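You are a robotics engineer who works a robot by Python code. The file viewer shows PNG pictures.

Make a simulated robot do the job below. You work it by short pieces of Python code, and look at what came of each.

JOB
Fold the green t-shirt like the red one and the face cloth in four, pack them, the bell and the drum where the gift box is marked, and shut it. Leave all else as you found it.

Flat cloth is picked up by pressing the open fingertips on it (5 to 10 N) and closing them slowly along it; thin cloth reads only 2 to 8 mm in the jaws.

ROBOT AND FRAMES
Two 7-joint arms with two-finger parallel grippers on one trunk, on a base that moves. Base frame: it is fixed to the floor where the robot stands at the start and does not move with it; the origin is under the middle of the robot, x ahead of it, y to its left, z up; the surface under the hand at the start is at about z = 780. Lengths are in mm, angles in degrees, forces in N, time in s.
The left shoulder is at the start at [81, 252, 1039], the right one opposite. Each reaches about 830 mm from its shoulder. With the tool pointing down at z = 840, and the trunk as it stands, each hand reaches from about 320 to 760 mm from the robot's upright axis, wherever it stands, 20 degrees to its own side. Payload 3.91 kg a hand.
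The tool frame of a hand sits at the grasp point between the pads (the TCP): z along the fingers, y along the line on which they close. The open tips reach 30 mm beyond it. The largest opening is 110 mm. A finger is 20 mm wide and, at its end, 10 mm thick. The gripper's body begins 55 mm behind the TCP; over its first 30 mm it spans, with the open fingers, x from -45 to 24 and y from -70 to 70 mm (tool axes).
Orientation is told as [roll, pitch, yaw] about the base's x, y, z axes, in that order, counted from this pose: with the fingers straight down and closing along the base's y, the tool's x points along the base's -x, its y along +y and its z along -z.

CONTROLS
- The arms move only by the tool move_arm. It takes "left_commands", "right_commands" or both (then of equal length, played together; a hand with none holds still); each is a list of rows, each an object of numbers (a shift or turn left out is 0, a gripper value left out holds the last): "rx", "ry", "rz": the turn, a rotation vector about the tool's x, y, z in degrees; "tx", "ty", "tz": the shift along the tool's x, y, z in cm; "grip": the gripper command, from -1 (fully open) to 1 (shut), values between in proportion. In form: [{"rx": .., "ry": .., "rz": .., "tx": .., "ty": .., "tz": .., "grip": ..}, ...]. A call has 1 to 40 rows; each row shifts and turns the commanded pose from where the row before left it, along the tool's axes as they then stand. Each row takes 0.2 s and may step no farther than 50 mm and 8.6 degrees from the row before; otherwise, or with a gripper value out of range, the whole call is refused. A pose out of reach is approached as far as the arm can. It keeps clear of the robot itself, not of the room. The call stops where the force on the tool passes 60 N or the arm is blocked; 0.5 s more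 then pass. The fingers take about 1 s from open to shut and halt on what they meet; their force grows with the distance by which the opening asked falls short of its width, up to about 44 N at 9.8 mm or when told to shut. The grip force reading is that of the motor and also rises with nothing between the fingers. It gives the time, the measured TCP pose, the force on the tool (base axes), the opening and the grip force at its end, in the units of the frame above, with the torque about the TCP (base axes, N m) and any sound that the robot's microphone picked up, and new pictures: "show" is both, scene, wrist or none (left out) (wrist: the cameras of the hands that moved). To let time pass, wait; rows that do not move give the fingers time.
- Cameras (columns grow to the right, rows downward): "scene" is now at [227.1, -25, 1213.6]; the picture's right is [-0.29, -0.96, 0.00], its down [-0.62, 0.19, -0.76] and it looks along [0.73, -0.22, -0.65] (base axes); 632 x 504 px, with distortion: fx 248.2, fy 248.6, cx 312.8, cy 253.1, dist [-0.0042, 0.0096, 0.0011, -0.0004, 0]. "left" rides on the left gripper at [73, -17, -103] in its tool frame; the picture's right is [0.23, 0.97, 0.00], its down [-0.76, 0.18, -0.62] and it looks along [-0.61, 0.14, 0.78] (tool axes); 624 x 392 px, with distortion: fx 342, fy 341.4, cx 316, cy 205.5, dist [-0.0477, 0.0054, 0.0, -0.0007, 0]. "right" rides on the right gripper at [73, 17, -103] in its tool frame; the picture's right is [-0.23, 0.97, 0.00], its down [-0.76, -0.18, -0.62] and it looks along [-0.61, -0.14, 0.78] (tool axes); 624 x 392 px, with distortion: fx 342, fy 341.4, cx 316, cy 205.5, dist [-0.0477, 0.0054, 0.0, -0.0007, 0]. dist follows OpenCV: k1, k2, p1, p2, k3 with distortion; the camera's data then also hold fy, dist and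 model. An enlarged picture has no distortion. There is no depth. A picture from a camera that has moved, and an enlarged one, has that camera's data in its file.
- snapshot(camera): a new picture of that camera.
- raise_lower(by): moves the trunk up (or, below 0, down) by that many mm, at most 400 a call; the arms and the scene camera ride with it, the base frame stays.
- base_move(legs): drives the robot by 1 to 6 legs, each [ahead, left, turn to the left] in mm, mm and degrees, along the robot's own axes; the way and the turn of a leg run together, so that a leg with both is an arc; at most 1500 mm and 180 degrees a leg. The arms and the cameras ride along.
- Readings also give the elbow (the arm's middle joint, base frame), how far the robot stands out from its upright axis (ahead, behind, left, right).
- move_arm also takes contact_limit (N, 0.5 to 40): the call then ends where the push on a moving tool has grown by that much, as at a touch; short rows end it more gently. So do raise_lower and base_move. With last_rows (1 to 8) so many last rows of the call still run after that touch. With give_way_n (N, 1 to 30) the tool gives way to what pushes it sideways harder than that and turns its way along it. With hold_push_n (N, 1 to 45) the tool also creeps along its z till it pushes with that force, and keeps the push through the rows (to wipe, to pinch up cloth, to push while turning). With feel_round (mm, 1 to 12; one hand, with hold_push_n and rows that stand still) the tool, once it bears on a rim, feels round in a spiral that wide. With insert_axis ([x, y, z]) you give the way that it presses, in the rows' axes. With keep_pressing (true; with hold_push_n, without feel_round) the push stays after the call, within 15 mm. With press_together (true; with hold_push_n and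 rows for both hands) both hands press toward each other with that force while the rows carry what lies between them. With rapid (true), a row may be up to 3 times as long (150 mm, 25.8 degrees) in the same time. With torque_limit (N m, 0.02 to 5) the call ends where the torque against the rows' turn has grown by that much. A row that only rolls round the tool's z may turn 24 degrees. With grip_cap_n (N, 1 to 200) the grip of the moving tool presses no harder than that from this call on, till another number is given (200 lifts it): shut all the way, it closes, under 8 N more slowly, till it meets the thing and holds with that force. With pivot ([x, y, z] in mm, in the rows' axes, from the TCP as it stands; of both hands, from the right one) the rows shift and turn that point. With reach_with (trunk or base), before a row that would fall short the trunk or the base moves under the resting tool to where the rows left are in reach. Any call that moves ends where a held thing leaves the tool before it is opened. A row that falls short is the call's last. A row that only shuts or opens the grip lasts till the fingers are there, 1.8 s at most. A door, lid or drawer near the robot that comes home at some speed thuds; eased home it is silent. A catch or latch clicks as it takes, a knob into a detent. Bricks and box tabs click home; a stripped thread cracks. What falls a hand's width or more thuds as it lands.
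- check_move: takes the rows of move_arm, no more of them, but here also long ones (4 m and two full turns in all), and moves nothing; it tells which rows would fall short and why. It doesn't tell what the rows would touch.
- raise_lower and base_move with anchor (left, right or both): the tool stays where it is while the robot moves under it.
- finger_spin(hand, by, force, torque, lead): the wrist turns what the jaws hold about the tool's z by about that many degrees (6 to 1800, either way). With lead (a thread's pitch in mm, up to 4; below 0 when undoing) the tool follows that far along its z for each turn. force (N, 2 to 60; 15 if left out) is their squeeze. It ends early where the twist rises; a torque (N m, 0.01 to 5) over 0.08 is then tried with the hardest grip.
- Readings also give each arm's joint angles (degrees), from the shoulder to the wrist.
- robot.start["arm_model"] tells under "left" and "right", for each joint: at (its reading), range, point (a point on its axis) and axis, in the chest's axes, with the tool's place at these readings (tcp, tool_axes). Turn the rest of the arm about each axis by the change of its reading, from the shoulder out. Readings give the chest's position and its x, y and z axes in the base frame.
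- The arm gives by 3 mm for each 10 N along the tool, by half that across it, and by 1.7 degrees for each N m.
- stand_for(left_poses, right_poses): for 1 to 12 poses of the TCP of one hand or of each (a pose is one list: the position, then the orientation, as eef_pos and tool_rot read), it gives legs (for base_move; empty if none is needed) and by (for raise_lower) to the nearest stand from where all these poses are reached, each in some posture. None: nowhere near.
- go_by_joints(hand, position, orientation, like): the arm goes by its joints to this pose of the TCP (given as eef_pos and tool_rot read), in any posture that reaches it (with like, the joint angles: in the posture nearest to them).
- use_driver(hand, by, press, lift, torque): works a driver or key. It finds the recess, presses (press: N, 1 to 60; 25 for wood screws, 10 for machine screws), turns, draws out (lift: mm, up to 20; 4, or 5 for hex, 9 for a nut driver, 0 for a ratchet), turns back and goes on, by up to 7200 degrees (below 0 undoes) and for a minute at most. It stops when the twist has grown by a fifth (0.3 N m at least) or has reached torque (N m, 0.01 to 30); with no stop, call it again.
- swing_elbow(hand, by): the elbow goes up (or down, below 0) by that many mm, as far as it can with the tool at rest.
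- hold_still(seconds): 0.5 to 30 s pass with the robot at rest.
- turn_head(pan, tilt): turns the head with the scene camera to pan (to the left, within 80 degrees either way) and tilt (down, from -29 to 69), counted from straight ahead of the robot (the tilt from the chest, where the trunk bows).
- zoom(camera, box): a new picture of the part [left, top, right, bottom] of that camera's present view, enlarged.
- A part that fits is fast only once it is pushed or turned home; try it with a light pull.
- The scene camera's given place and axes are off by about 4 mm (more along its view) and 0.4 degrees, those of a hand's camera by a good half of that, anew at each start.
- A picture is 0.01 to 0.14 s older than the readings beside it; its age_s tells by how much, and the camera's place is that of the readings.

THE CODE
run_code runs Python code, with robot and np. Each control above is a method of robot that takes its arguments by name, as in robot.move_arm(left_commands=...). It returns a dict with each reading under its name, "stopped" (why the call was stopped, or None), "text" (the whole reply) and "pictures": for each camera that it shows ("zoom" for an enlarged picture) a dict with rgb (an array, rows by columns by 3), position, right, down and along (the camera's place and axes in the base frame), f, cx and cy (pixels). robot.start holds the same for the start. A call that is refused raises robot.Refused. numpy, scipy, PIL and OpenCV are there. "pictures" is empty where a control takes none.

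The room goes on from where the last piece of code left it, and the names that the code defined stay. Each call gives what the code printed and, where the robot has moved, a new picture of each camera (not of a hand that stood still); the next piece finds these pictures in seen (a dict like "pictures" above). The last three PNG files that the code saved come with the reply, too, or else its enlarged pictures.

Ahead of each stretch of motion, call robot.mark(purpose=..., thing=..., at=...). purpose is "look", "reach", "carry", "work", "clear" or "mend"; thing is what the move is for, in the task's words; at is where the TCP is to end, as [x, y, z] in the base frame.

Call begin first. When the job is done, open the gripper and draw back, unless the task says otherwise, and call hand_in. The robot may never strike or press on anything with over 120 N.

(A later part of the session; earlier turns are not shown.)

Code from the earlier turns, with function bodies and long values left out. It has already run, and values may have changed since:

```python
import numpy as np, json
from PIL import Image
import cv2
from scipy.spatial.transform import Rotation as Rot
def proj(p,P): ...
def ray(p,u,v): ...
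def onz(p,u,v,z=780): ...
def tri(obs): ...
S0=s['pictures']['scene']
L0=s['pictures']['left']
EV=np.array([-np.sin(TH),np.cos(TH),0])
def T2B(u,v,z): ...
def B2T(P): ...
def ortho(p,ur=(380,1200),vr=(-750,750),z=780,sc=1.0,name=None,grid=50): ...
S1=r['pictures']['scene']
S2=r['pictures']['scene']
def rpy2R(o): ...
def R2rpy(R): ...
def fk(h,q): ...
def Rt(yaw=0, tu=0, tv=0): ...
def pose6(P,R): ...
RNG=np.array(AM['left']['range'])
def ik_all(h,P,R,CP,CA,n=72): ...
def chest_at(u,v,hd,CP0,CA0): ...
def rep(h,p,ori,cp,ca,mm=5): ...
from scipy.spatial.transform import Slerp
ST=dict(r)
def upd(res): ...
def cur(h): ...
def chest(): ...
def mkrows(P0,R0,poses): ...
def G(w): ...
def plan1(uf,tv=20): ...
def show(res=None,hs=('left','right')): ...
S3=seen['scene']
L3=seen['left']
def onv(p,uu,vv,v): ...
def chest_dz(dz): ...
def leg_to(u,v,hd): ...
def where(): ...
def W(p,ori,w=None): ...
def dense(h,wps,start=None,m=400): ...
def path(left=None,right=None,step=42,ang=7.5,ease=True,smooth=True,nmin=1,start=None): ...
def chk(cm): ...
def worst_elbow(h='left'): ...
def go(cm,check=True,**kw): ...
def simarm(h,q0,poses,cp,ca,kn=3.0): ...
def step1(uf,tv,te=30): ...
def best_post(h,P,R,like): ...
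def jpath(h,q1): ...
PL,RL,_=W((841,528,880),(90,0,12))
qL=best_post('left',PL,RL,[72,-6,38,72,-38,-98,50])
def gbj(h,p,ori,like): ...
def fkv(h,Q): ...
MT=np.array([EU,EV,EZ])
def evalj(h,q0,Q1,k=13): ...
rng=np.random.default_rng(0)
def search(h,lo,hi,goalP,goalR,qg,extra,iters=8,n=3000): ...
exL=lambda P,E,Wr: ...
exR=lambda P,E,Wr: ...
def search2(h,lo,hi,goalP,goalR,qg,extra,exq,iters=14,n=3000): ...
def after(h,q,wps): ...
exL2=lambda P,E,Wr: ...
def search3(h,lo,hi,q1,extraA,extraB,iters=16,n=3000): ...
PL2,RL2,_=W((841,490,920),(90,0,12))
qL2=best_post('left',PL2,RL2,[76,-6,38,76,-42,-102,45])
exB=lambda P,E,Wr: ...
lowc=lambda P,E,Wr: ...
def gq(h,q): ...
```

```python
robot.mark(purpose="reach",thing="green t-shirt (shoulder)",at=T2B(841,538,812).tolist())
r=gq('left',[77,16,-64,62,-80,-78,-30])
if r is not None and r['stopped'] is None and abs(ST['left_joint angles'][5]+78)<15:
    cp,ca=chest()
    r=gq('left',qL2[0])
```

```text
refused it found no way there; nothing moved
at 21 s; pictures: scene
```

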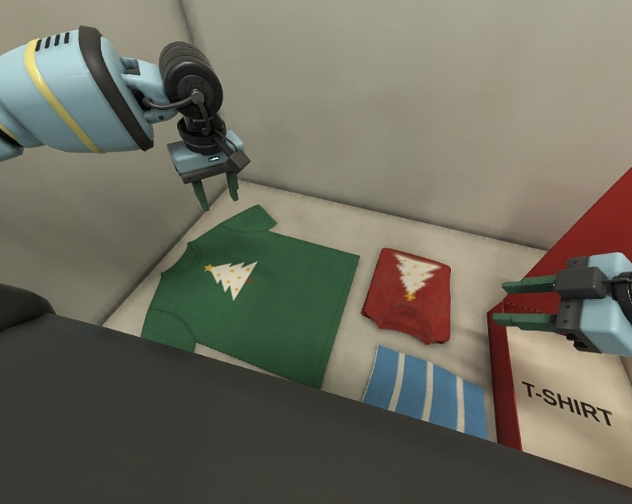

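```python
cp,ca=chest()
def search4(h,lo,hi,q1,extraB,iters=20,n=3000):
    q0=np.array(ST[h+'_joint angles']); lo=np.array(lo,float); hi=np.array(hi,float); P0,R0_=cur(h)
    Q=rng.uniform(lo,hi,(n,7))
    for it in range(iters):
        P2,E2,Wr2,Rb2,dev2,sink2,plen2=evalj(h,q1,Q)
        angl=np.degrees(Rot.from_matrix(np.transpose(Rb2[:,-1],(0,2,1))@R0_).magnitude())
        c=np.linalg.norm(P2[:,-1]-B2T(P0),axis=1)+angl+plen2+0.3*(np.abs(Q-q0).sum(1))+10*np.clip(dev2-165,0,None)+10*np.clip(sink2-20,0,None)+extraB(P2,E2,Wr2)
        i=np.argsort(c)[:100]; best=Q[i[0]]
        if it<iters-1: Q=np.clip(np.r_[Q[i],Q[i][rng.integers(0,100,n-100)]+rng.normal(size=(n-100,7))*Q[i].std(0)*0.8],lo,hi)
    j=i[0]; print(h,best.round(),'cost',c[j].round(),'dev',dev2[j].round(),'len',plen2[j].round(),'ang',angl[j].round())
    for a in zip(P2[j,::-2],Wr2[j,::-2],E2[j,::-2]): print('  B',*[x.round() for x in a])
    return best
exB2=lambda P,E,Wr: 10*np.clip(P[:,:,1].max(1)-500,0,None)+20*np.clip(E[:,:,1].max(1)-505,0,None)+10*np.clip(900-P[:,:,2].min(1),0,None)+10*np.clip(P[:,:,0].max(1)-1030,0,None)+lowc(P,E,Wr)
for tgt in [(841,490,920),(860,430,940)]:
    P_,R_,_=W(tgt,(90,0,12)); q1=best_post('left',P_,R_,[76,-6,30,76,-38,-102,50])[0]; print('goal',q1.round())
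    qA=search4('left',[70,0,-125,45,-130,12,-110],[140,60,-70,120,-50,100,0],q1,exB2)
    p,R,_,_=fk('left',qA); sm=after('left',np.array(ST['left_joint angles']),[(cp+ca@p,ca@R,None)])
```

```text
goal [  68.   -6.   27.   82.  -38. -114.   49.]
left [137.  19. -86.  53. -50.  12. -79.] cost 1616.0 dev 163.0 len 879.0 ang 113.0
  B [1030.  156. 1488.] [ 885.  272. 1447.] [ 635.  400. 1319.]
  B [1015.  144. 1526.] [ 884.  229. 1417.] [ 660.  381. 1269.]
  B [1016.  216. 1525.] [ 881.  221. 1392.] [ 675.  364. 1213.]
  B [1029.  331. 1449.] [ 882.  249. 1361.] [ 678.  348. 1152.]
  B [1020.  438. 1294.] [ 885.  305. 1308.] [ 668.  333. 1090.]
  B [ 959.  495. 1097.] [ 878.  378. 1222.] [ 645.  317. 1029.]
  B [841. 490. 920.] [ 841.  451. 1106.] [608. 300. 971.]
  then: maxv 556 err 0 end [124.  14. -55.  53. -91.  26. -65.] [ 660.  382. 1267.]
goal [  73.  -15.   29.   82.  -48. -113.   51.]
left [117.  39. -70.  61. -50.  45. -90.] cost 1350.0 dev 165.0 len 856.0 ang 92.0
  B [1014.  311. 1297.] [ 890.  452. 1329.] [ 608.  505. 1217.]
  B [1030.  264. 1399.] [ 895.  381. 1335.] [ 637.  465. 1187.]
  B [1028.  302. 1459.] [ 891.  340. 1334.] [ 656.  424. 1151.]
  B [1026.  395. 1429.] [ 885.  329. 1321.] [ 664.  381. 1111.]
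  B [1013.  479. 1298.] [ 881.  342. 1286.] [ 661.  337. 1070.]
  B [ 961.  495. 1109.] [ 876.  367. 1221.] [ 646.  292. 1030.]
  B [860. 430. 940.] [ 860.  391. 1126.] [621. 247. 994.]
  then: maxv 557 err 0 end [108.  34. -49.  61. -69.  53. -84.] [ 622.  489. 1181.]
at 21 s; pictures: none, as the robot has not moved
```

```python
def evalj2(h,Q0,Q1,k=11):
    n=len(Q1); a=np.linspace(0,1,k)
    Q=(Q0[:,None,:]+(Q1-Q0)[:,None,:]*a[None,:,None]).reshape(-1,7)
    p,R,pts=fkv(h,Q)
    P=((cp+p@ca.T)@MT.T).reshape(n,k,3); E=((cp+pts[:,3]@ca.T)@MT.T).reshape(n,k,3); Wr=((cp+pts[:,5]@ca.T)@MT.T).reshape(n,k,3)
    Rb=(ca@R).reshape(n,k,3,3)
    d=P[:,-1]-P[:,0]; tt=np.clip(np.einsum('nkj,nj->nk',P-P[:,:1],d)/(d*d).sum(1)[:,None],0,1)
    dev=np.linalg.norm(P-P[:,:1]-tt[...,None]*d[:,None],axis=2).max(1)
    sink=np.minimum(P[:,0,2],P[:,-1,2])-P[:,:,2].min(1)
    return P,E,Wr,Rb,dev,sink,np.linalg.norm(np.diff(P,axis=1),axis=2).sum(1)
P0,R0_=cur('left')
lo=np.array([80,0,-105,50,-120,12,-120, 40,-12,5,50,-70,-100,0.]); hi=np.array([140,55,-70,115,-60,70,-20, 110,30,45,115,0,-20,110.])
n=3000; Q=rng.uniform(lo,hi,(n,14))
for it in range(25):
    P,E,Wr,Rb,dev,sink,plen=evalj2('left',Q[:,:7],Q[:,7:])
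    a1=np.degrees(Rot.from_matrix(np.transpose(Rb[:,0],(0,2,1))@R0_).magnitude()); a2=np.degrees(Rot.from_matrix(np.transpose(Rb[:,-1],(0,2,1))@RL).magnitude())
    c=np.linalg.norm(P[:,0]-B2T(P0),axis=1)+plen+np.linalg.norm(P[:,-1]-B2T(PL),axis=1)+2*(a1+a2)+10*np.clip(dev-130,0,None)+10*np.clip(sink-15,0,None)+10*np.clip(np.abs(Q[:,9]+Q[:,11]+10)-15,0,None)
    c+=10*np.clip(P[:,:,1].max(1)-460,0,None)+20*np.clip(E[:,:,1].max(1)-490,0,None)+10*np.clip(930-P[:,:,2].min(1),0,None)+10*np.clip(P[:,:,0].max(1)-1000,0,None)+20*np.clip(960-Wr[:,:,2].min(1),0,None)+20*np.clip(940-E[:,:,2].min(1),0,None)+10*np.clip(120-P[:,:,1].min(1),0,None)
    i=np.argsort(c)[:120]; j=i[0]
    if it<24: Q=np.clip(np.r_[Q[i],Q[i][rng.integers(0,120,n-120)]+rng.normal(size=(n-120,14))*Q[i].std(0)*0.7],lo,hi)
qA,qB=Q[j,:7].copy(),Q[j,7:].copy(); print(qA.round(),qB.round(),c[j].round(),dev[j].round(),plen[j].round(),a1[j].round(),a2[j].round())
for a in zip(P[j],Wr[j],E[j]): print('  B',*[x.round() for x in a])
p,R,_,_=fk('left',qA); PA,RA=cp+ca@p,ca@R
sm=after('left',np.array(ST['left_joint angles']),[(PA,RA,None)])
sm=after('left',qB,[(PL,RL,None)])
```

```text
[102.  35. -70.  82. -61.  12. -90.] [ 60. -11.   5. 100. -20. -87.  65.] 1429.0 129.0 546.0 103.0 46.0
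  B [1000.  183. 1212.] [ 870.  322. 1202.] [ 618.  490. 1140.]
  B [ 994.  161. 1262.] [ 864.  288. 1208.] [ 629.  468. 1120.]
  B [ 990.  160. 1303.] [ 857.  263. 1214.] [ 636.  445. 1099.]
  B [ 989.  178. 1329.] [ 849.  245. 1219.] [ 640.  422. 1077.]
  B [ 991.  210. 1337.] [ 841.  236. 1223.] [ 641.  398. 1055.]
  B [ 996.  248. 1324.] [ 835.  234. 1224.] [ 638.  374. 1033.]
  B [1000.  287. 1289.] [ 829.  239. 1221.] [ 631.  350. 1012.]
  B [1000.  319. 1236.] [ 824.  250. 1212.] [622. 326. 992.]
  B [ 991.  342. 1169.] [ 820.  266. 1197.] [610. 301. 973.]
  B [ 972.  352. 1094.] [ 814.  284. 1174.] [595. 277. 957.]
  B [ 942.  348. 1019.] [ 806.  303. 1144.] [578. 252. 942.]
  then: maxv 556 err 0 end [ 91.  30. -51.  82. -84.  23. -79.] [ 621.  468. 1092.]
  then: maxv 416 err 0 end [  61.   17.    4.   76.   -1. -113.   71.] [563. 416. 954.]
at 21 s; pictures: none, as the robot has not moved
```

```python
def optAB(qA0,qB0,fixA=False,devm=160,iters=25,n=2500):
    lo=np.array([70,0,-115,45,-130,15,-150, 40,-12,-10,45,-70,-100,0.]); hi=np.array([140,55,-65,115,-50,70,0, 110,35,45,115,30,-20,130.])
    x0=np.r_[qA0,qB0]; sd=np.r_[np.ones(7)*(0 if fixA else 8),np.ones(7)*10]
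    if fixA: lo[:7]=hi[:7]=qA0
    Q=np.clip(x0+rng.normal(size=(n,14))*sd,lo,hi); P0,R0_=cur('left')
    for it in range(iters):
        P,E,Wr,Rb,dev,sink,plen=evalj2('left',Q[:,:7],Q[:,7:])
        a1=np.degrees(Rot.from_matrix(np.transpose(Rb[:,0],(0,2,1))@R0_).magnitude()); a2=np.degrees(Rot.from_matrix(np.transpose(Rb[:,-1],(0,2,1))@RL).magnitude())
        c=np.linalg.norm(P[:,0]-B2T(P0),axis=1)+plen+np.linalg.norm(P[:,-1]-B2T(PL),axis=1)+2*(a1+a2)+10*np.clip(dev-devm,0,None)+10*np.clip(sink-15,0,None)+10*np.clip(np.abs(Q[:,9]+Q[:,11]+5)-20,0,None)
        c+=10*np.clip(P[:,:,1].max(1)-470,0,None)+20*np.clip(E[:,:,1].max(1)-500,0,None)+10*np.clip(900-P[:,:,2].min(1),0,None)+10*np.clip(P[:,:,0].max(1)-1030,0,None)+20*np.clip(950-Wr[:,:,2].min(1),0,None)+20*np.clip(915-E[:,:,2].min(1),0,None)+10*np.clip(120-P[:,:,1].min(1),0,None)
        i=np.argsort(c)[:120]; j=i[0]
        if it<iters-1: Q=np.clip(np.r_[Q[i],Q[i][rng.integers(0,120,n-120)]+rng.normal(size=(n-120,14))*Q[i].std(0)*0.7],lo,hi)
    qA,qB=Q[j,:7].copy(),Q[j,7:].copy(); print(qA.round(),qB.round(),c[j].round(),dev[j].round(),plen[j].round(),a1[j].round(),a2[j].round())
    for a in zip(P[j,::2],Wr[j,::2],E[j,::2]): print('  B',*[x.round() for x in a])
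    return qA,qB
qA,qB=optAB([105,35,-100,75,-85,30,-80],[60,5,10,75,-15,-45,65])
p,R,_,_=fk('left',qA); PA,RA=cp+ca@p,ca@R
sm=after('left',np.array(ST['left_joint angles']),[(PA,RA,None)])
qA2,qB2=optAB(sm[-1][0],qB,fixA=True)
sm=after('left',qB2,[(PL,RL,None)])
```

```text
[  78.   38.  -66.   61.  -52.   15. -140.] [ 40.  33. -10. 100.  23. -56.  93.] 871.0 61.0 239.0 80.0 56.0
  B [1025.  360.  903.] [866. 447. 961.] [ 571.  498. 1034.]
  B [1029.  363.  942.] [850. 424. 961.] [ 554.  495. 1007.]
  B [1020.  394.  958.] [831. 414. 968.] [532. 492. 982.]
  B [994. 432. 948.] [807. 418. 979.] [508. 489. 959.]
  B [953. 458. 924.] [778. 432. 992.] [479. 487. 939.]
  B [900. 467. 901.] [ 743.  455. 1007.] [447. 484. 923.]
  then: maxv 566 err 0 end [  70.   34.  -49.   61.  -75.   22. -129.] [ 563.  482. 1004.]
[  70.   34.  -49.   61.  -75.   22. -129.] [ 40.  31. -10.  91.  21. -33.  91.] 906.0 65.0 220.0 80.0 71.0
  B [1025.  360.  903.] [866. 447. 961.] [ 563.  482. 1004.]
  B [1025.  365.  944.] [850. 438. 956.] [545. 480. 982.]
  B [1016.  398.  963.] [830. 435. 954.] [525. 477. 962.]
  B [999. 437. 955.] [809. 439. 955.] [502. 475. 944.]
  B [971. 464. 930.] [784. 449. 958.] [478. 473. 929.]
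  B [935. 470. 900.] [756. 462. 963.] [451. 471. 915.]
  then: maxv 511 err 0 end [  67.   39.  -29.   76.   36. -106.   95.] [ 539.  509. 1007.]
at 21 s; pictures: none, as the robot has not moved
```

```python
def optB(qA,qB0,devm=150,iters=20,n=2500):
    lo=np.array([35,-12,12,45,-70,-100,0.]); hi=np.array([110,35,45,115,30,-20,130.])
    Q=np.clip(qB0+rng.normal(size=(n,7))*12,lo,hi)
    for it in range(iters):
        P,E,Wr,Rb,dev,sink,plen=evalj('left',np.array(qA,float),Q)
        a2=np.degrees(Rot.from_matrix(np.transpose(Rb[:,-1],(0,2,1))@RL).magnitude())
        c=plen+np.linalg.norm(P[:,-1]-B2T(PL),axis=1)+2*a2+10*np.clip(dev-devm,0,None)+10*np.clip(sink-15,0,None)+10*np.clip(np.abs(Q[:,2]+Q[:,4]+5)-20,0,None)
        c+=10*np.clip(P[:,:,1].max(1)-470,0,None)+20*np.clip(E[:,:,1].max(1)-500,0,None)+10*np.clip(915-P[:,:,2].min(1),0,None)+10*np.clip(P[:,:,0].max(1)-1020,0,None)+20*np.clip(960-Wr[:,:,2].min(1),0,None)+20*np.clip(915-E[:,:,2].min(1),0,None)
        i=np.argsort(c)[:100]; j=i[0]
        if it<iters-1: Q=np.clip(np.r_[Q[i],Q[i][rng.integers(0,100,n-100)]+rng.normal(size=(n-100,7))*Q[i].std(0)*0.8],lo,hi)
    print(Q[j].round(),c[j].round(),dev[j].round(),plen[j].round(),a2[j].round())
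    for a in zip(P[j,::2],Wr[j,::2],E[j,::2]): print('  B',*[x.round() for x in a])
    return Q[j].copy()
for pA,oA in [((975,270,940),(55,55,-25)),((965,290,930),(55,45,-20))]:
    PA,RA,_=W(pA,oA)
    sm=after('left',np.array(ST['left_joint angles']),[(PA,RA,None)]); print([round(a[1][1]) for a in sm])
    qB=optB(sm[-1][0],np.array([50,10,15,85,-15,-50,65.]))
    after('left',qB,[(PL,RL,None)])
```

```text
then: maxv 556 err 0 end [  80.   40.  -67.   89. -138.   33.  -73.] [ 568.  509. 1046.]
[556, 556, 556, 555, 553, 550, 545, 538, 528, 517, 509]
[ 80. -12.  12.  91.   3. -69.  65.] 1537.0 150.0 739.0 82.0
  B [975. 270. 940.] [ 825.  338. 1034.] [ 568.  509. 1046.]
  B [ 985.  173. 1104.] [ 842.  298. 1105.] [ 595.  471. 1038.]
  B [ 974.  177. 1270.] [ 846.  277. 1172.] [ 617.  430. 1033.]
  B [ 970.  258. 1366.] [ 843.  276. 1226.] [ 632.  388. 1030.]
  B [ 986.  343. 1366.] [ 837.  288. 1262.] [ 642.  345. 1030.]
  B [1012.  367. 1303.] [ 833.  310. 1277.] [ 647.  302. 1031.]
  B [1019.  316. 1237.] [ 832.  332. 1268.] [ 646.  259. 1033.]
  then: maxv 494 err 0 end [  64.   35.  -22.   76.   30. -108.   91.] [541. 494. 993.]
  then: maxv 556 err 0 end [  86.   42.  -73.   88. -126.   41.  -79.] [ 576.  517. 1073.]
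[556, 555, 553, 551, 547, 541, 533, 523, 517]
[ 89. -12.  12.  87.   3. -75.  69.] 1824.0 150.0 822.0 81.0
  B [965. 290. 930.] [ 834.  348. 1054.] [ 576.  517. 1073.]
  B [ 986.  170. 1112.] [ 851.  301. 1135.] [ 606.  478. 1070.]
  B [ 975.  161. 1301.] [ 852.  275. 1211.] [ 631.  436. 1069.]
  B [ 966.  241. 1417.] [ 845.  271. 1273.] [ 648.  393. 1070.]
  B [ 982.  331. 1427.] [ 836.  283. 1316.] [ 660.  349. 1072.]
  B [1012.  357. 1364.] [ 832.  304. 1335.] [ 665.  305. 1075.]
  B [1018.  302. 1293.] [ 833.  327. 1328.] [ 664.  260. 1078.]
  then: maxv 505 err 0 end [  66.   37.  -27.   76.   35. -107.   94.] [ 539.  505. 1003.]
at 21 s; pictures: none, as the robot has not moved
```

```python
qA=np.array([76,34,-64,61,-55,15,-135.]); p,R,_,_=fk('left',qA); PA,RA=cp+ca@p,ca@R
print(B2T(PA).round(),(MT@RA).round(2))
P0,R0_=cur('left'); Rm=Slerp([0,1],Rot.from_matrix([R0_,RA]))(0.45).as_matrix()
PA=T2B(1010,320,915)
wpA=[(T2B(920,290,975),Rm,None),(PA,RA,None)]
sm=after('left',np.array(ST['left_joint angles']),wpA); print([round(a[1][1]) for a in sm]); qAs=sm[-1][0]
print('wrist',[B2T(P_-190*R_[:,2]).round().tolist() for P_,R_ in path.pos['left']][-3:])
for qg in (qL[0],qL2[0]):
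    P,E,Wr,Rb,dev,sink,plen=evalj('left',qAs,qg[None]); print(dev,sink,plen,P[0,::2].round().tolist())
qA2,qB2=optAB(qAs,qB2,fixA=True)
P,E,Wr,Rb,dev,sink,plen=evalj('left',qB2,qL[0][None]); print(dev,sink,plen,P[0,::2].round().tolist(),E[0,::2].round().tolist())
```

```text
[1023.  317.  893.] [[-0.4  -0.43  0.81]
 [-0.85 -0.16 -0.5 ]
 [ 0.34 -0.89 -0.3 ]]
  then: maxv 551 err 0 end [  71.   36.  -54.   69.  -80.   18. -114.] [ 559.  491. 1010.]
[551, 542, 532, 524, 520, 522, 525, 526, 524, 520, 512, 501, 491]
wrist [[851.0, 406.0, 1009.0], [854.0, 413.0, 984.0], [856.0, 416.0, 972.0]]
[307.00080775] [0.] [792.34934199] [[1010.0, 320.0, 915.0], [1059.0, 351.0, 1068.0], [1054.0, 441.0, 1161.0], [1014.0, 545.0, 1165.0], [959.0, 609.0, 1089.0], [899.0, 602.0, 977.0], [841.0, 528.0, 879.0]]
[303.79078201] [0.] [776.7669826] [[1010.0, 320.0, 915.0], [1057.0, 337.0, 1076.0], [1050.0, 417.0, 1178.0], [1010.0, 514.0, 1189.0], [956.0, 575.0, 1118.0], [899.0, 565.0, 1011.0], [841.0, 490.0, 919.0]]
[  71.   36.  -54.   69.  -80.   18. -114.] [ 40.  33. -10.  94.  25. -41.  93.] 926.0 81.0 270.0 82.0 65.0
  B [1010.  320.  915.] [856. 416. 971.] [ 559.  491. 1010.]
  B [1013.  333.  963.] [840. 412. 970.] [542. 489. 988.]
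  B [1008.  378.  984.] [823. 416. 971.] [522. 487. 968.]
  B [992. 429. 971.] [802. 427. 973.] [500. 485. 950.]
  B [963. 463. 936.] [778. 444. 977.] [475. 483. 934.]
  B [923. 470. 900.] [751. 465. 981.] [448. 481. 921.]
[104.23285614] [0.] [258.08899632] [[923.0, 470.0, 900.0], [935.0, 521.0, 925.0], [931.0, 565.0, 935.0], [914.0, 591.0, 931.0], [891.0, 594.0, 914.0], [865.0, 573.0, 894.0], [841.0, 528.0, 879.0]] [[448.0, 481.0, 921.0], [480.0, 454.0, 918.0], [511.0, 426.0, 919.0], [540.0, 397.0, 927.0], [568.0, 366.0, 939.0], [592.0, 335.0, 956.0], [612.0, 302.0, 976.0]]
at 21 s; pictures: none, as the robot has not moved
```

```python
cm=path(left=wpA)
r=go(cm); print(ST['stands out'])
cp,ca=chest()
qA2,qB2=optAB(np.array(ST['left_joint angles']),qB2,fixA=True)
```

```text
check: every row is in reach rows 13
t 24.0 stopped None
  >> left joints allow a turn about the tool's z of: [60.0, -360.0]
left T [1011.2  320.2  916.4] z [ 0.81 -0.5  -0.3 ] y [-0.42 -0.15 -0.89] w 50.4 gf 0.2 F [ 0.2 -0.5 -0.4] elb [ 564.  499. 1024.] q [75, 38, -62, 69, -72, 15, -117]
right T [ 745.5 -165.1 1010.6] z [ 0.24  0.49 -0.84] y [-0.96  0.24 -0.13] w 50.5 gf 0.1 F [-0.6 -0.1  1.3] elb [ 525. -500. 1092.] q [63, 69, -37, 132, 85, -72, -18]
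[756.0, 280.0, 513.0, 633.0]
[  75.   38.  -62.   69.  -72.   15. -117.] [ 40.  34. -10.  98.  25. -51.  94.] 493.0 83.0 284.0 0.0 59.0
  B [1011.  322.  918.] [857. 417. 974.] [ 564.  500. 1026.]
  B [1016.  333.  967.] [841. 408. 975.] [ 547.  497. 1002.]
  B [1010.  379.  987.] [823. 408. 979.] [527. 494. 979.]
  B [991. 430. 972.] [801. 419. 985.] [503. 492. 958.]
  B [955. 463. 936.] [776. 437. 992.] [476. 490. 940.]
  B [906. 470. 900.] [ 745.  462. 1000.] [447. 488. 925.]
at 24 s; pictures: scene, left
```

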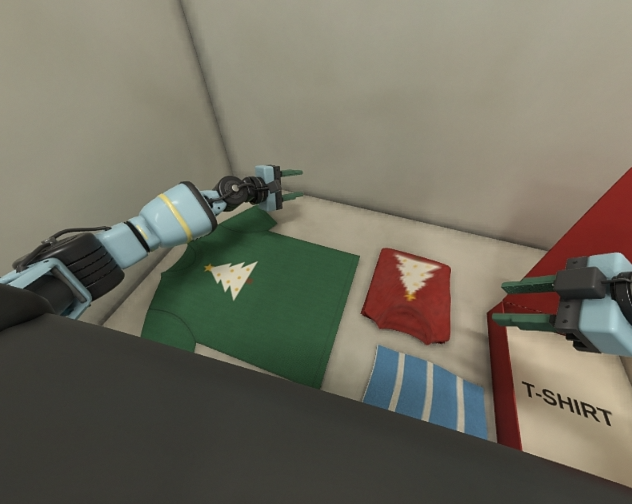

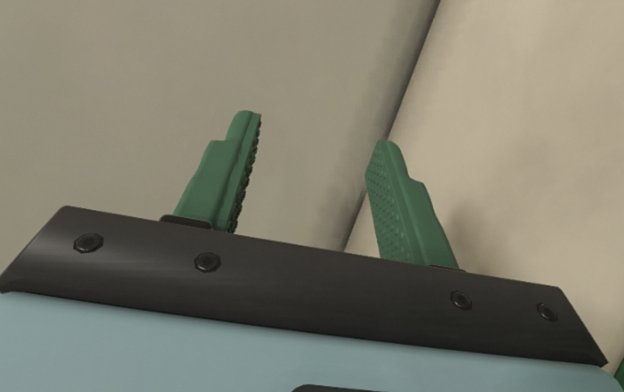

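```python
qB=np.array([42,26,-3,98,17,-54,88.])
P,E,Wr,Rb,dev,sink,plen=evalj('left',np.array(ST['left_joint angles']),qB[None]); print(dev,sink,plen,P[0,::2].round().tolist(),E[0,::2].round().tolist())
if dev[0]<170 and P[0,:,1].max()<490 and P[0,:,2].min()>885 and P[0,:,0].max()<1040:
    r=gq('left',qB)
```

```text
[101.0760622] [0.] [313.71196691] [[1011.0, 322.0, 918.0], [1021.0, 319.0, 974.0], [1022.0, 350.0, 1010.0], [1013.0, 396.0, 1016.0], [993.0, 439.0, 997.0], [962.0, 468.0, 965.0], [922.0, 480.0, 931.0]] [[564.0, 500.0, 1026.0], [555.0, 491.0, 1004.0], [543.0, 483.0, 983.0], [528.0, 475.0, 963.0], [510.0, 467.0, 944.0], [489.0, 460.0, 926.0], [466.0, 452.0, 910.0]]
t 29.3 stopped None
left T [921.7 481.8 931.8] z [ 0.88  0.13 -0.46] y [-0.48  0.17 -0.86] w 50.4 gf 0.1 F [ 0.5  0.1 -0.4] elb [459. 500. 938.] q [44, 37, -14, 98, 18, -51, 102]
right T [ 745.4 -165.1 1010.6] z [ 0.24  0.49 -0.84] y [-0.96  0.24 -0.13] w 50.5 gf 0.1 F [ 0.2  0.1 -0.8] elb [ 525. -500. 1092.] q [63, 69, -37, 132, 85, -72, -18]
at 29 s; pictures: scene, left
```

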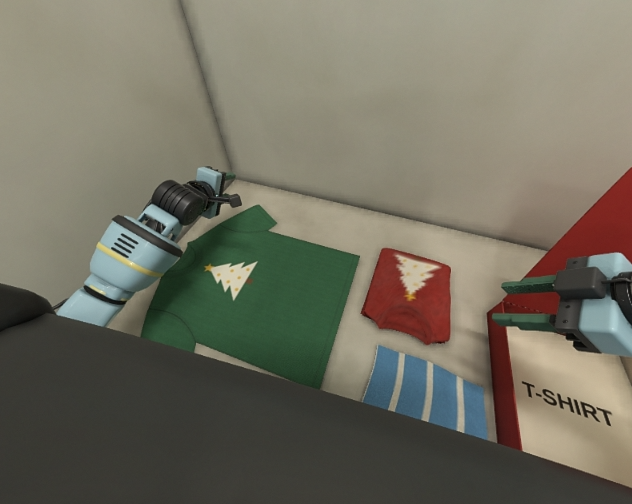

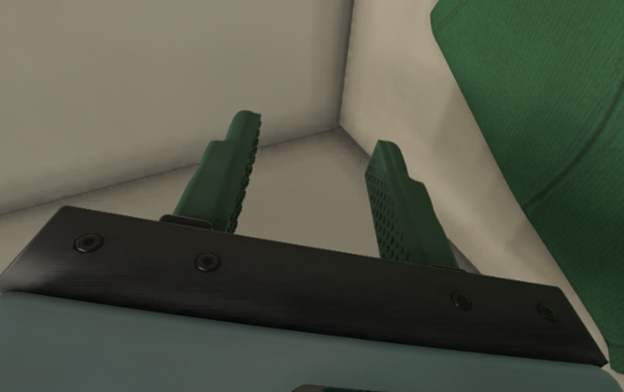

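```python
def pred(hs=('left','right')):
    cp,ca=chest()
    for h in hs:
        if h not in path.pos: continue
        sm=simarm(h,ST[h+'_joint angles'],path.pos[h],cp,ca)
        mg=min(np.minimum(a[0]-RNG[:,0],RNG[:,1]-a[0]).min() for a in sm)
        print(' pred',h,'elb v',round(min(a[1][1] for a in sm)),round(max(a[1][1] for a in sm)),'minz',round(min(a[1][2] for a in sm)),'err',round(max(a[2] for a in sm)),'mg',round(mg),'end',sm[-1][0].round().astype(int).tolist(),sm[-1][1].round())
cm=path(left=[W((841,515,860),(90,0,15),50)],right=[W((841,95,865),(90,0,15),50)])
pred(); print(worst_elbow())
robot.mark(purpose="reach",thing="green t-shirt",at=T2B(841,538,812).tolist())
r=go(cm); print(ST['stands out'])
```

```text
pred left elb v 500 511 minz 944 err 0 mg 10 end [65, 37, -30, 77, 32, -105, 97] [538. 500. 996.]
 pred right elb v -487 -220 minz 1024 err 0 mg 13 end [82, 12, -69, 79, 65, -84, -25] [ 686. -220. 1026.]
[591, 591, 589, 587, 583, 578, 572, 564, 557, 553]
check: every row is in reach rows 10
t 31.8 stopped None
  >> left joints allow a turn about the tool's z of: [280.0, -130.0]
  >> right joints allow a turn about the tool's z of: [220.0, -150.0]
left T [840.6 511.8 859.2] z [-0.    0.26 -0.97] y [-1. -0.  0.] w 50.4 gf 0.1 F [ 0.   0.  -0.6] elb [538. 488. 987.] q [63, 35, -27, 77, 29, -106, 95]
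right T [839.2  95.3 864.6] z [-0.    0.26 -0.97] y [-1.  0.  0.] w 50.5 gf 0.1 F [-0.4 -0.4  0.6] elb [ 679. -218. 1016.] q [80, 11, -65, 79, 62, -86, -26]
[616.0, 280.0, 507.0, 363.0]
at 32 s; pictures: scene, right, left
```

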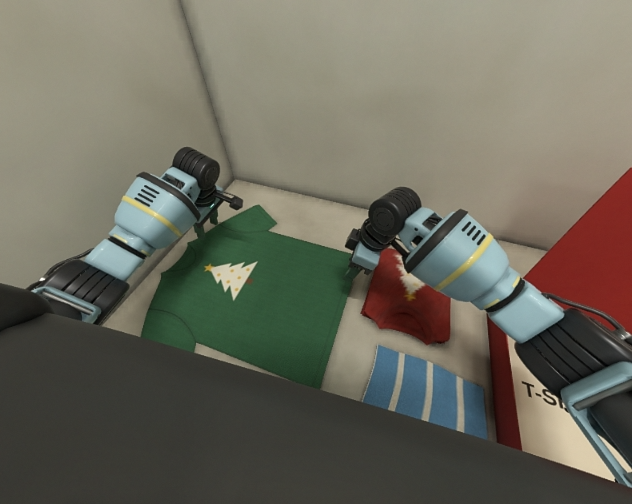

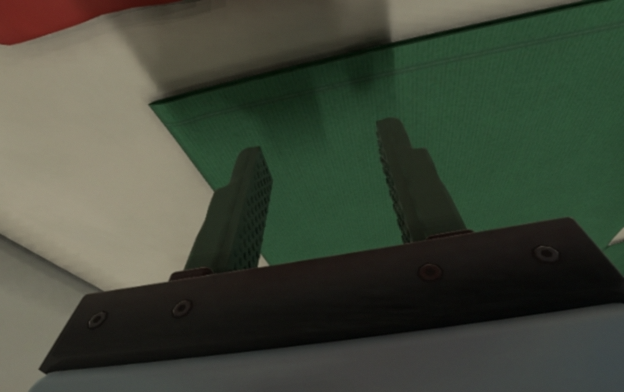

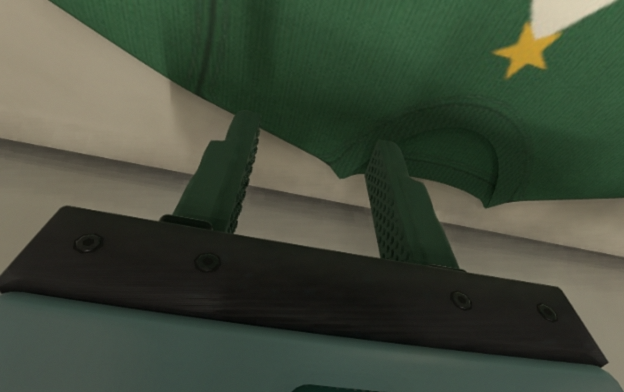

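```python
L5=seen['left']; R5=seen['right']
a=ortho(L5,ur=(660,960),vr=(440,640),sc=2.5,z=786,grid=20)
b=ortho(R5,ur=(660,960),vr=(30,230),sc=2.5,z=786,grid=20)
Image.fromarray(np.hstack([a,b])).save('o1.png')
z=robot.zoom(camera='right',box=[130,20,400,190])['pictures']['zoom']; Image.fromarray(z['rgb']).save('z1.png')
z=robot.zoom(camera='left',box=[300,70,560,235])['pictures']['zoom']; Image.fromarray(z['rgb']).save('z2.png')
```

```text
at 32 s; pictures: o1.png, z1.png, z2.png
```

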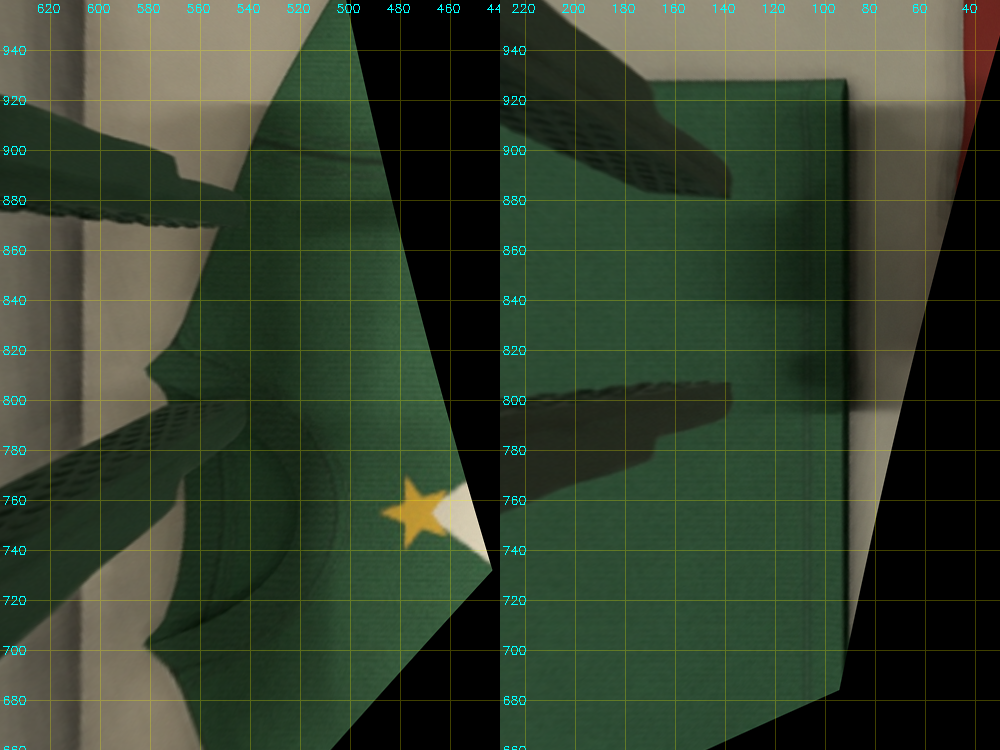

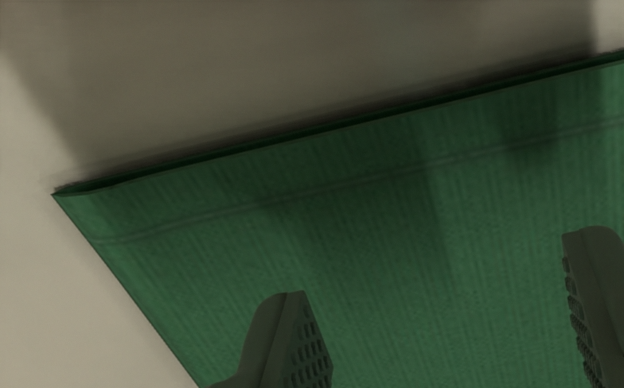

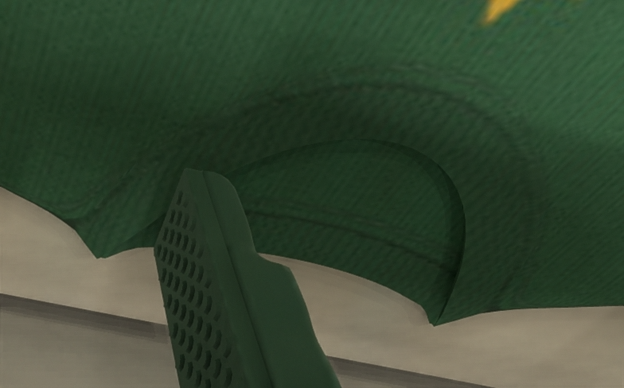

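```python
def snap(c):
    res=robot.snapshot(camera=c); return res['pictures'][c], res
L5,rr=snap('left'); print(rr['text'][:300]); R5,_=snap('right')
ims=[]
for h,p,box in (('left',L5,[190,90,440,247]),('right',R5,[190,90,440,247])):
    z=robot.zoom(camera=h,box=box)['pictures']['zoom']; im=z['rgb'].copy(); P,R=cur(h); w=ST[h+'_width']/2
    print(h,'cam in tool',(R.T@(z['position']-P)).round(1))
    for sy in (-1,1):
        for x in (-10,10):
            for y in (w,w+10):
                uv=proj(z,P+R@np.array([x,sy*y,30])); cv2.circle(im,tuple(np.round(uv).astype(int).tolist()),2,(255,0,0),-1)
    ims.append(im)
Image.fromarray(np.vstack(ims)).save('z1.png')
a=ortho(L5,ur=(660,960),vr=(440,640),sc=2.5,z=786,grid=20,name='o1.png')
```

```text
taken
left cam in tool [  72.5  -16.7 -101.6]
right cam in tool [  72.9   16.6 -105.1]
at 32 s; pictures: z1.png, o1.png
```

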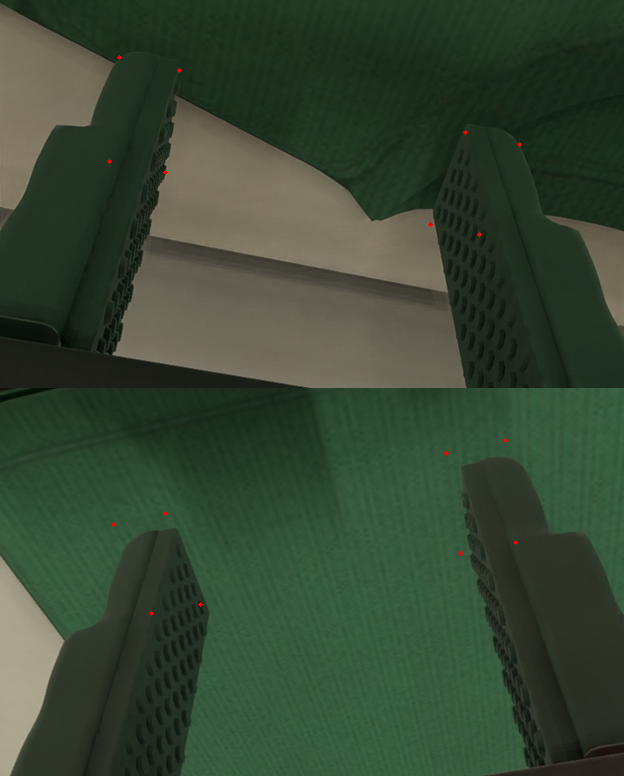

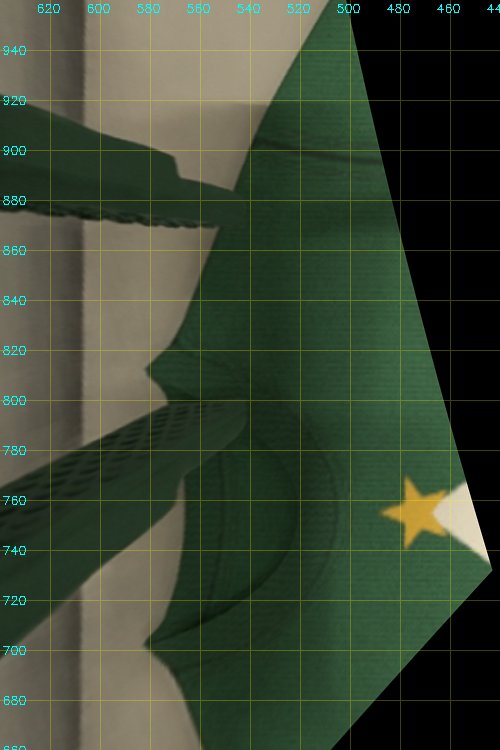

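```python
r=robot.swing_elbow(hand='left',by=-60); show(r,('left',))
cm=path(left=[W((844,537,821),(90,0,6),50)],right=[W((844,106,821),(90,0,6),50)],nmin=4)
pred()
r=go(cm)
```

```text
t 33.2 stopped None
left T [841.7 513.1 858.1] z [ 0.    0.26 -0.97] y [-1. -0. -0.] w 50.4 gf 0.0 F [ 0.1  0.4 -0.6] elb [556. 410. 942.] q [59, 17, 0, 77, -1, -111, 75]
 pred left elb v 416 437 minz 945 err 0 mg 5 end [60, 22, 0, 66, 12, -104, 75] [551. 437. 955.]
 pred right elb v -211 -175 minz 1015 err 0 mg 27 end [81, 4, -70, 68, 57, -87, -28] [ 680. -175. 1015.]
check: every row is in reach rows 4
t 34.4 stopped None
  >> left joints allow a turn about the tool's z of: [270.0, -130.0]
  >> right joints allow a turn about the tool's z of: [220.0, -150.0]
left T [843.7 538.2 820.2] z [-0.    0.11 -0.99] y [-1. -0.  0.] w 50.4 gf 0.1 F [ 0.1 -0.6 -0.5] elb [557. 418. 950.] q [60, 18, 6, 67, 5, -105, 71]
right T [844.6 106.3 820.9] z [ 0.    0.1  -0.99] y [-1. -0. -0.] w 50.5 gf 0.1 F [-0.1 -0.  -0.6] elb [ 682. -175. 1016.] q [81, 4, -70, 67, 58, -87, -28]
at 34 s; pictures: scene, right, left
```

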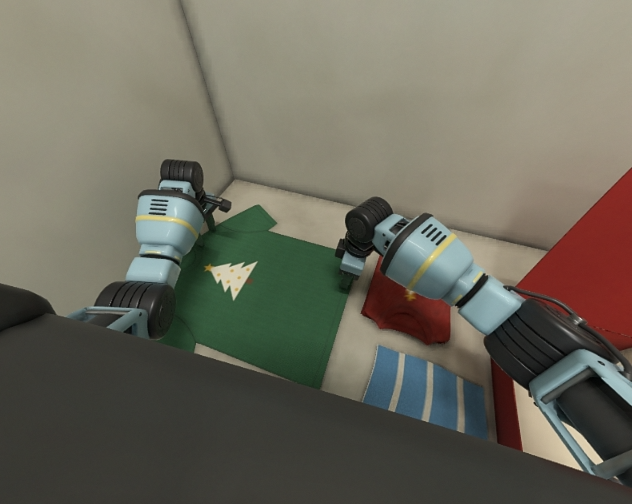

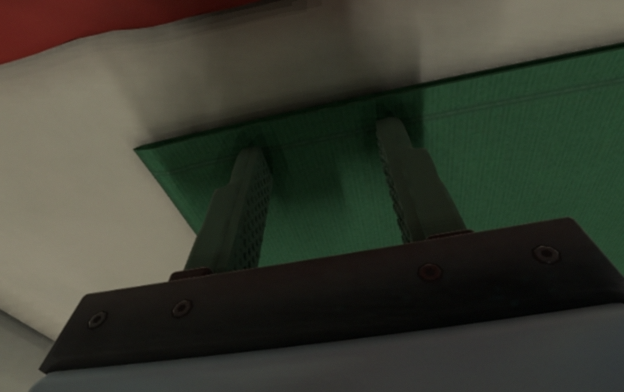

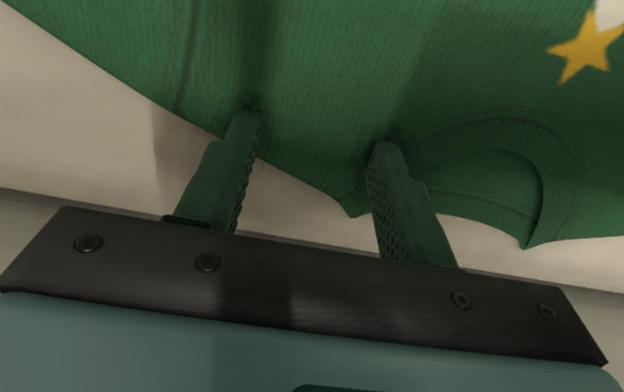

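```python
def pinch_rows(w0,n0=6,n=9): return [dict(grip=G(w0))]*n0+[dict(grip=G(w0*(1-(i+1)/n))) for i in range(n)]+[dict(grip=1.0)]*2
robot.mark(purpose="work",thing="green t-shirt: pinch the far fold line",at=T2B(844,538,810).tolist())
r=robot.move_arm(left_commands=pinch_rows(50),right_commands=pinch_rows(50),hold_push_n=7); show(r)
```

```text
t 49.4 stopped None
  >> left_mean force: [-0.5, -0.53, 6.73]
  >> right_mean force: [-0.01, 0.07, 6.66]
  >> left joints allow a turn about the tool's z of: [270.0, -130.0]
  >> right joints allow a turn about the tool's z of: [220.0, -150.0]
left T [843.3 538.1 812.9] z [ 0.01  0.1  -0.99] y [-1.   -0.   -0.01] w 3.8 gf 44.0 F [-0.4 -1.2  6.3] elb [555. 421. 946.] q [60, 18, 6, 66, 5, -103, 71]
right T [845.1 106.7 814. ] z [ 0.01  0.1  -0.99] y [-1.   -0.   -0.01] w 4.3 gf 14.7 F [-0.3  0.6  6.7] elb [ 678. -172. 1012.] q [80, 3, -70, 66, 57, -86, -28]
at 49 s; pictures: scene, right, left
```

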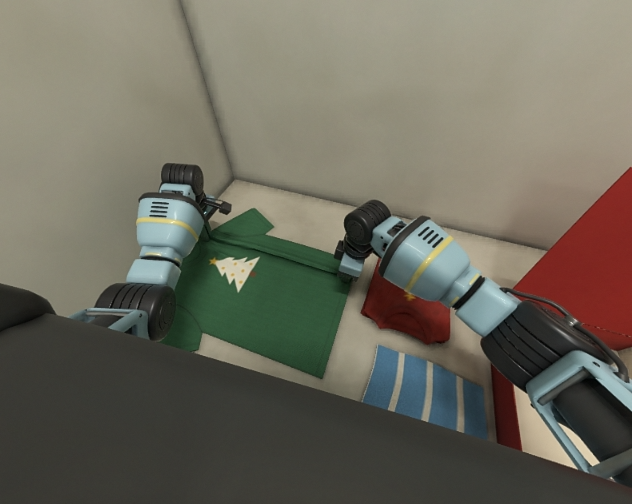

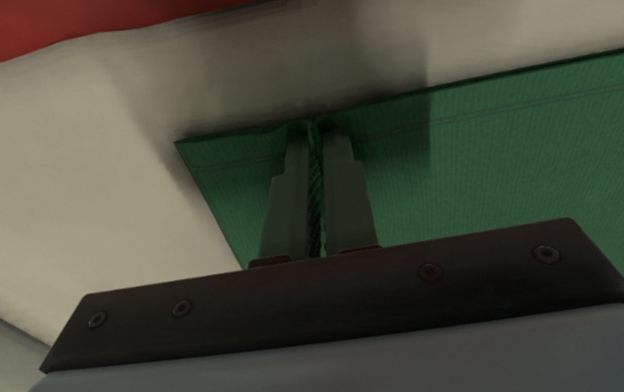

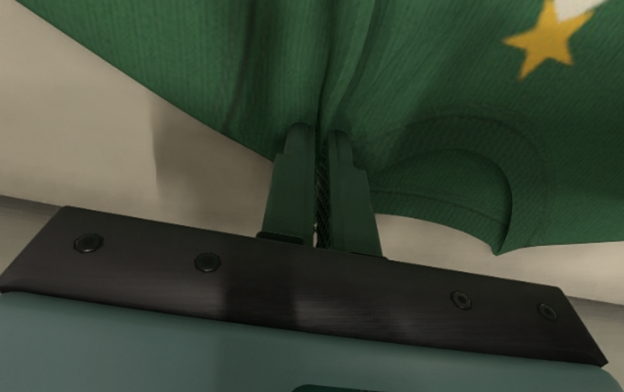

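```python
z=robot.zoom(camera='right',box=[250,90,380,172])['pictures']['zoom']; Image.fromarray(z['rgb']).save('z1.png')
z=robot.zoom(camera='scene',box=[180,190,380,390])['pictures']['zoom']; Image.fromarray(z['rgb']).save('z2.png')
ortho(z,ur=(540,1080),vr=(40,640),sc=1.4,z=783,name='o1.png');
```

```text
at 49 s; pictures: z1.png, z2.png, o1.png
```

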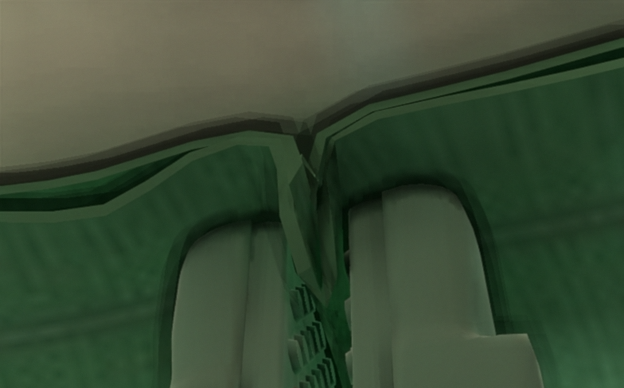

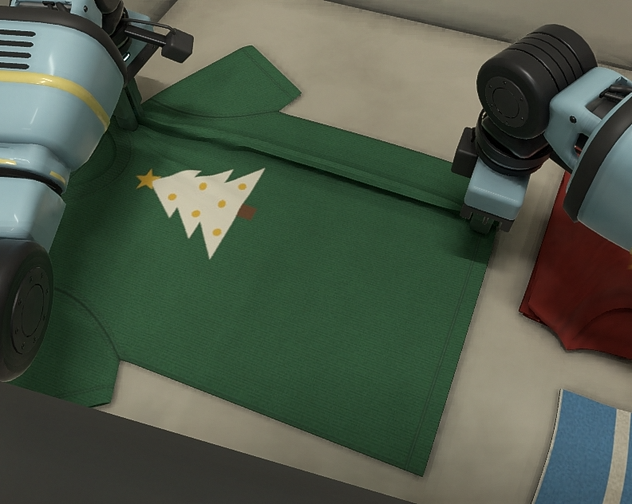

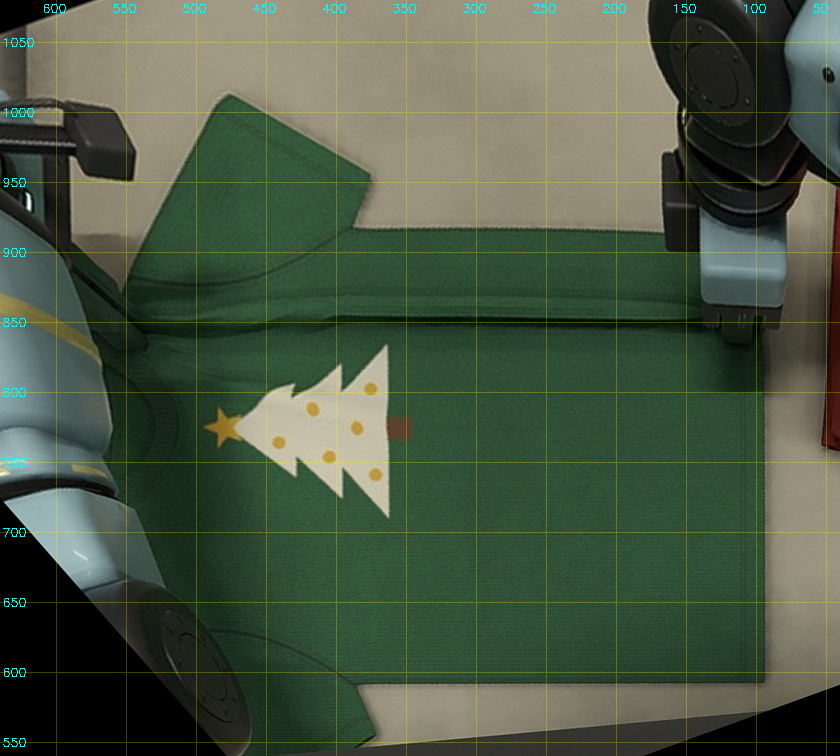

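```python
def drum_top(p,seed):
    im=p['rgb'].astype(float); u,v=seed
    big=cv2.resize(p['rgb'][max(0,v-30):v+30,u-30:u+30],None,fx=8,fy=8,interpolation=cv2.INTER_CUBIC); return big
Image.fromarray(np.hstack([drum_top(S0,(290,312)),drum_top(L0,(115,105)),drum_top(L3,(165,65))])).save('z1.png')
print(tri([(S0,290.3,310.5),(S1,480.5,358),(S2,348,200),(L0,111,111),(L3,163,67),(S3,339,224)]))
uf=595
wl=[W((850,538,880),(90,3,6)),W((885,540,1010),(90,18,6)),W((940,541,1130),(90,36,6)),W((975,542,1205),(90,48,6))]
wr=[(w[0]-EV*433,w[1],None) for w in wl]
cm=path(left=wl,right=wr,step=32); chk(cm); pred(); print(worst_elbow())
cp,ca=chest(); qe={h:simarm(h,ST[h+'_joint angles'],path.pos[h],cp,ca)[-1][0] for h in ('left','right')}
wl2=[W((uf+190,542,1005),(90,40,6)),W((uf,542,820),(90,25,6))]
wr2=[(w[0]-EV*433,w[1],None) for w in wl2]
path(left=wl2,right=wr2,step=32,start={'left':wl[-1][:2],'right':wr[-1][:2]})
for h in qe:
    sm=simarm(h,qe[h],path.pos[h],cp,ca)
    print(h,[(a[1].round().astype(int).tolist(),round(a[2])) for a in sm[::3]],sm[-1][0].round(),min(np.minimum(a[0]-RNG[:,0],RNG[:,1]-a[0]).min() for a in sm))
```

```text
(array([508.97931247, -64.6437476 , 829.49606193]), [array([-1.3,  1.4]), array([0.5, 1.9]), array([-0. ,  0.2]), array([-1.9,  3.1]), array([-0.8,  0.7]), array([-0.2, -0.1])])
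check: every row is in reach rows 15
 pred left elb v 426 498 minz 950 err 0 mg 3 end [94, 33, -15, 70, 34, -89, 86] [ 611.  495. 1120.]
 pred right elb v -188 -166 minz 1015 err 0 mg 18 end [114, 3, -64, 71, 40, -90, -28] [ 721. -166. 1203.]
[554, 560, 565, 572, 577, 580, 581, 581, 580, 578, 575, 572, 568, 564, 562]
left [([603, 501, 1110], 0), ([544, 537, 1055], 0), ([465, 570, 1027], 0), ([380, 592, 1027], 0), ([313, 586, 1017], 0), ([250, 558, 996], 0), ([206, 532, 990], 0)] [-17.  46.  26. 127.  42. -70.  97.] 16.50709761396506
right [([722, -170, 1194], 0), ([723, -190, 1146], 0), ([717, -203, 1108], 0), ([708, -206, 1074], 0), ([693, -201, 1037], 0), ([667, -194, 992], 0), ([634, -192, 950], 0)] [  70.    6.  -97.  120.   21. -106.   21.] 8.28884902099361
at 49 s; pictures: scene, z1.png
```

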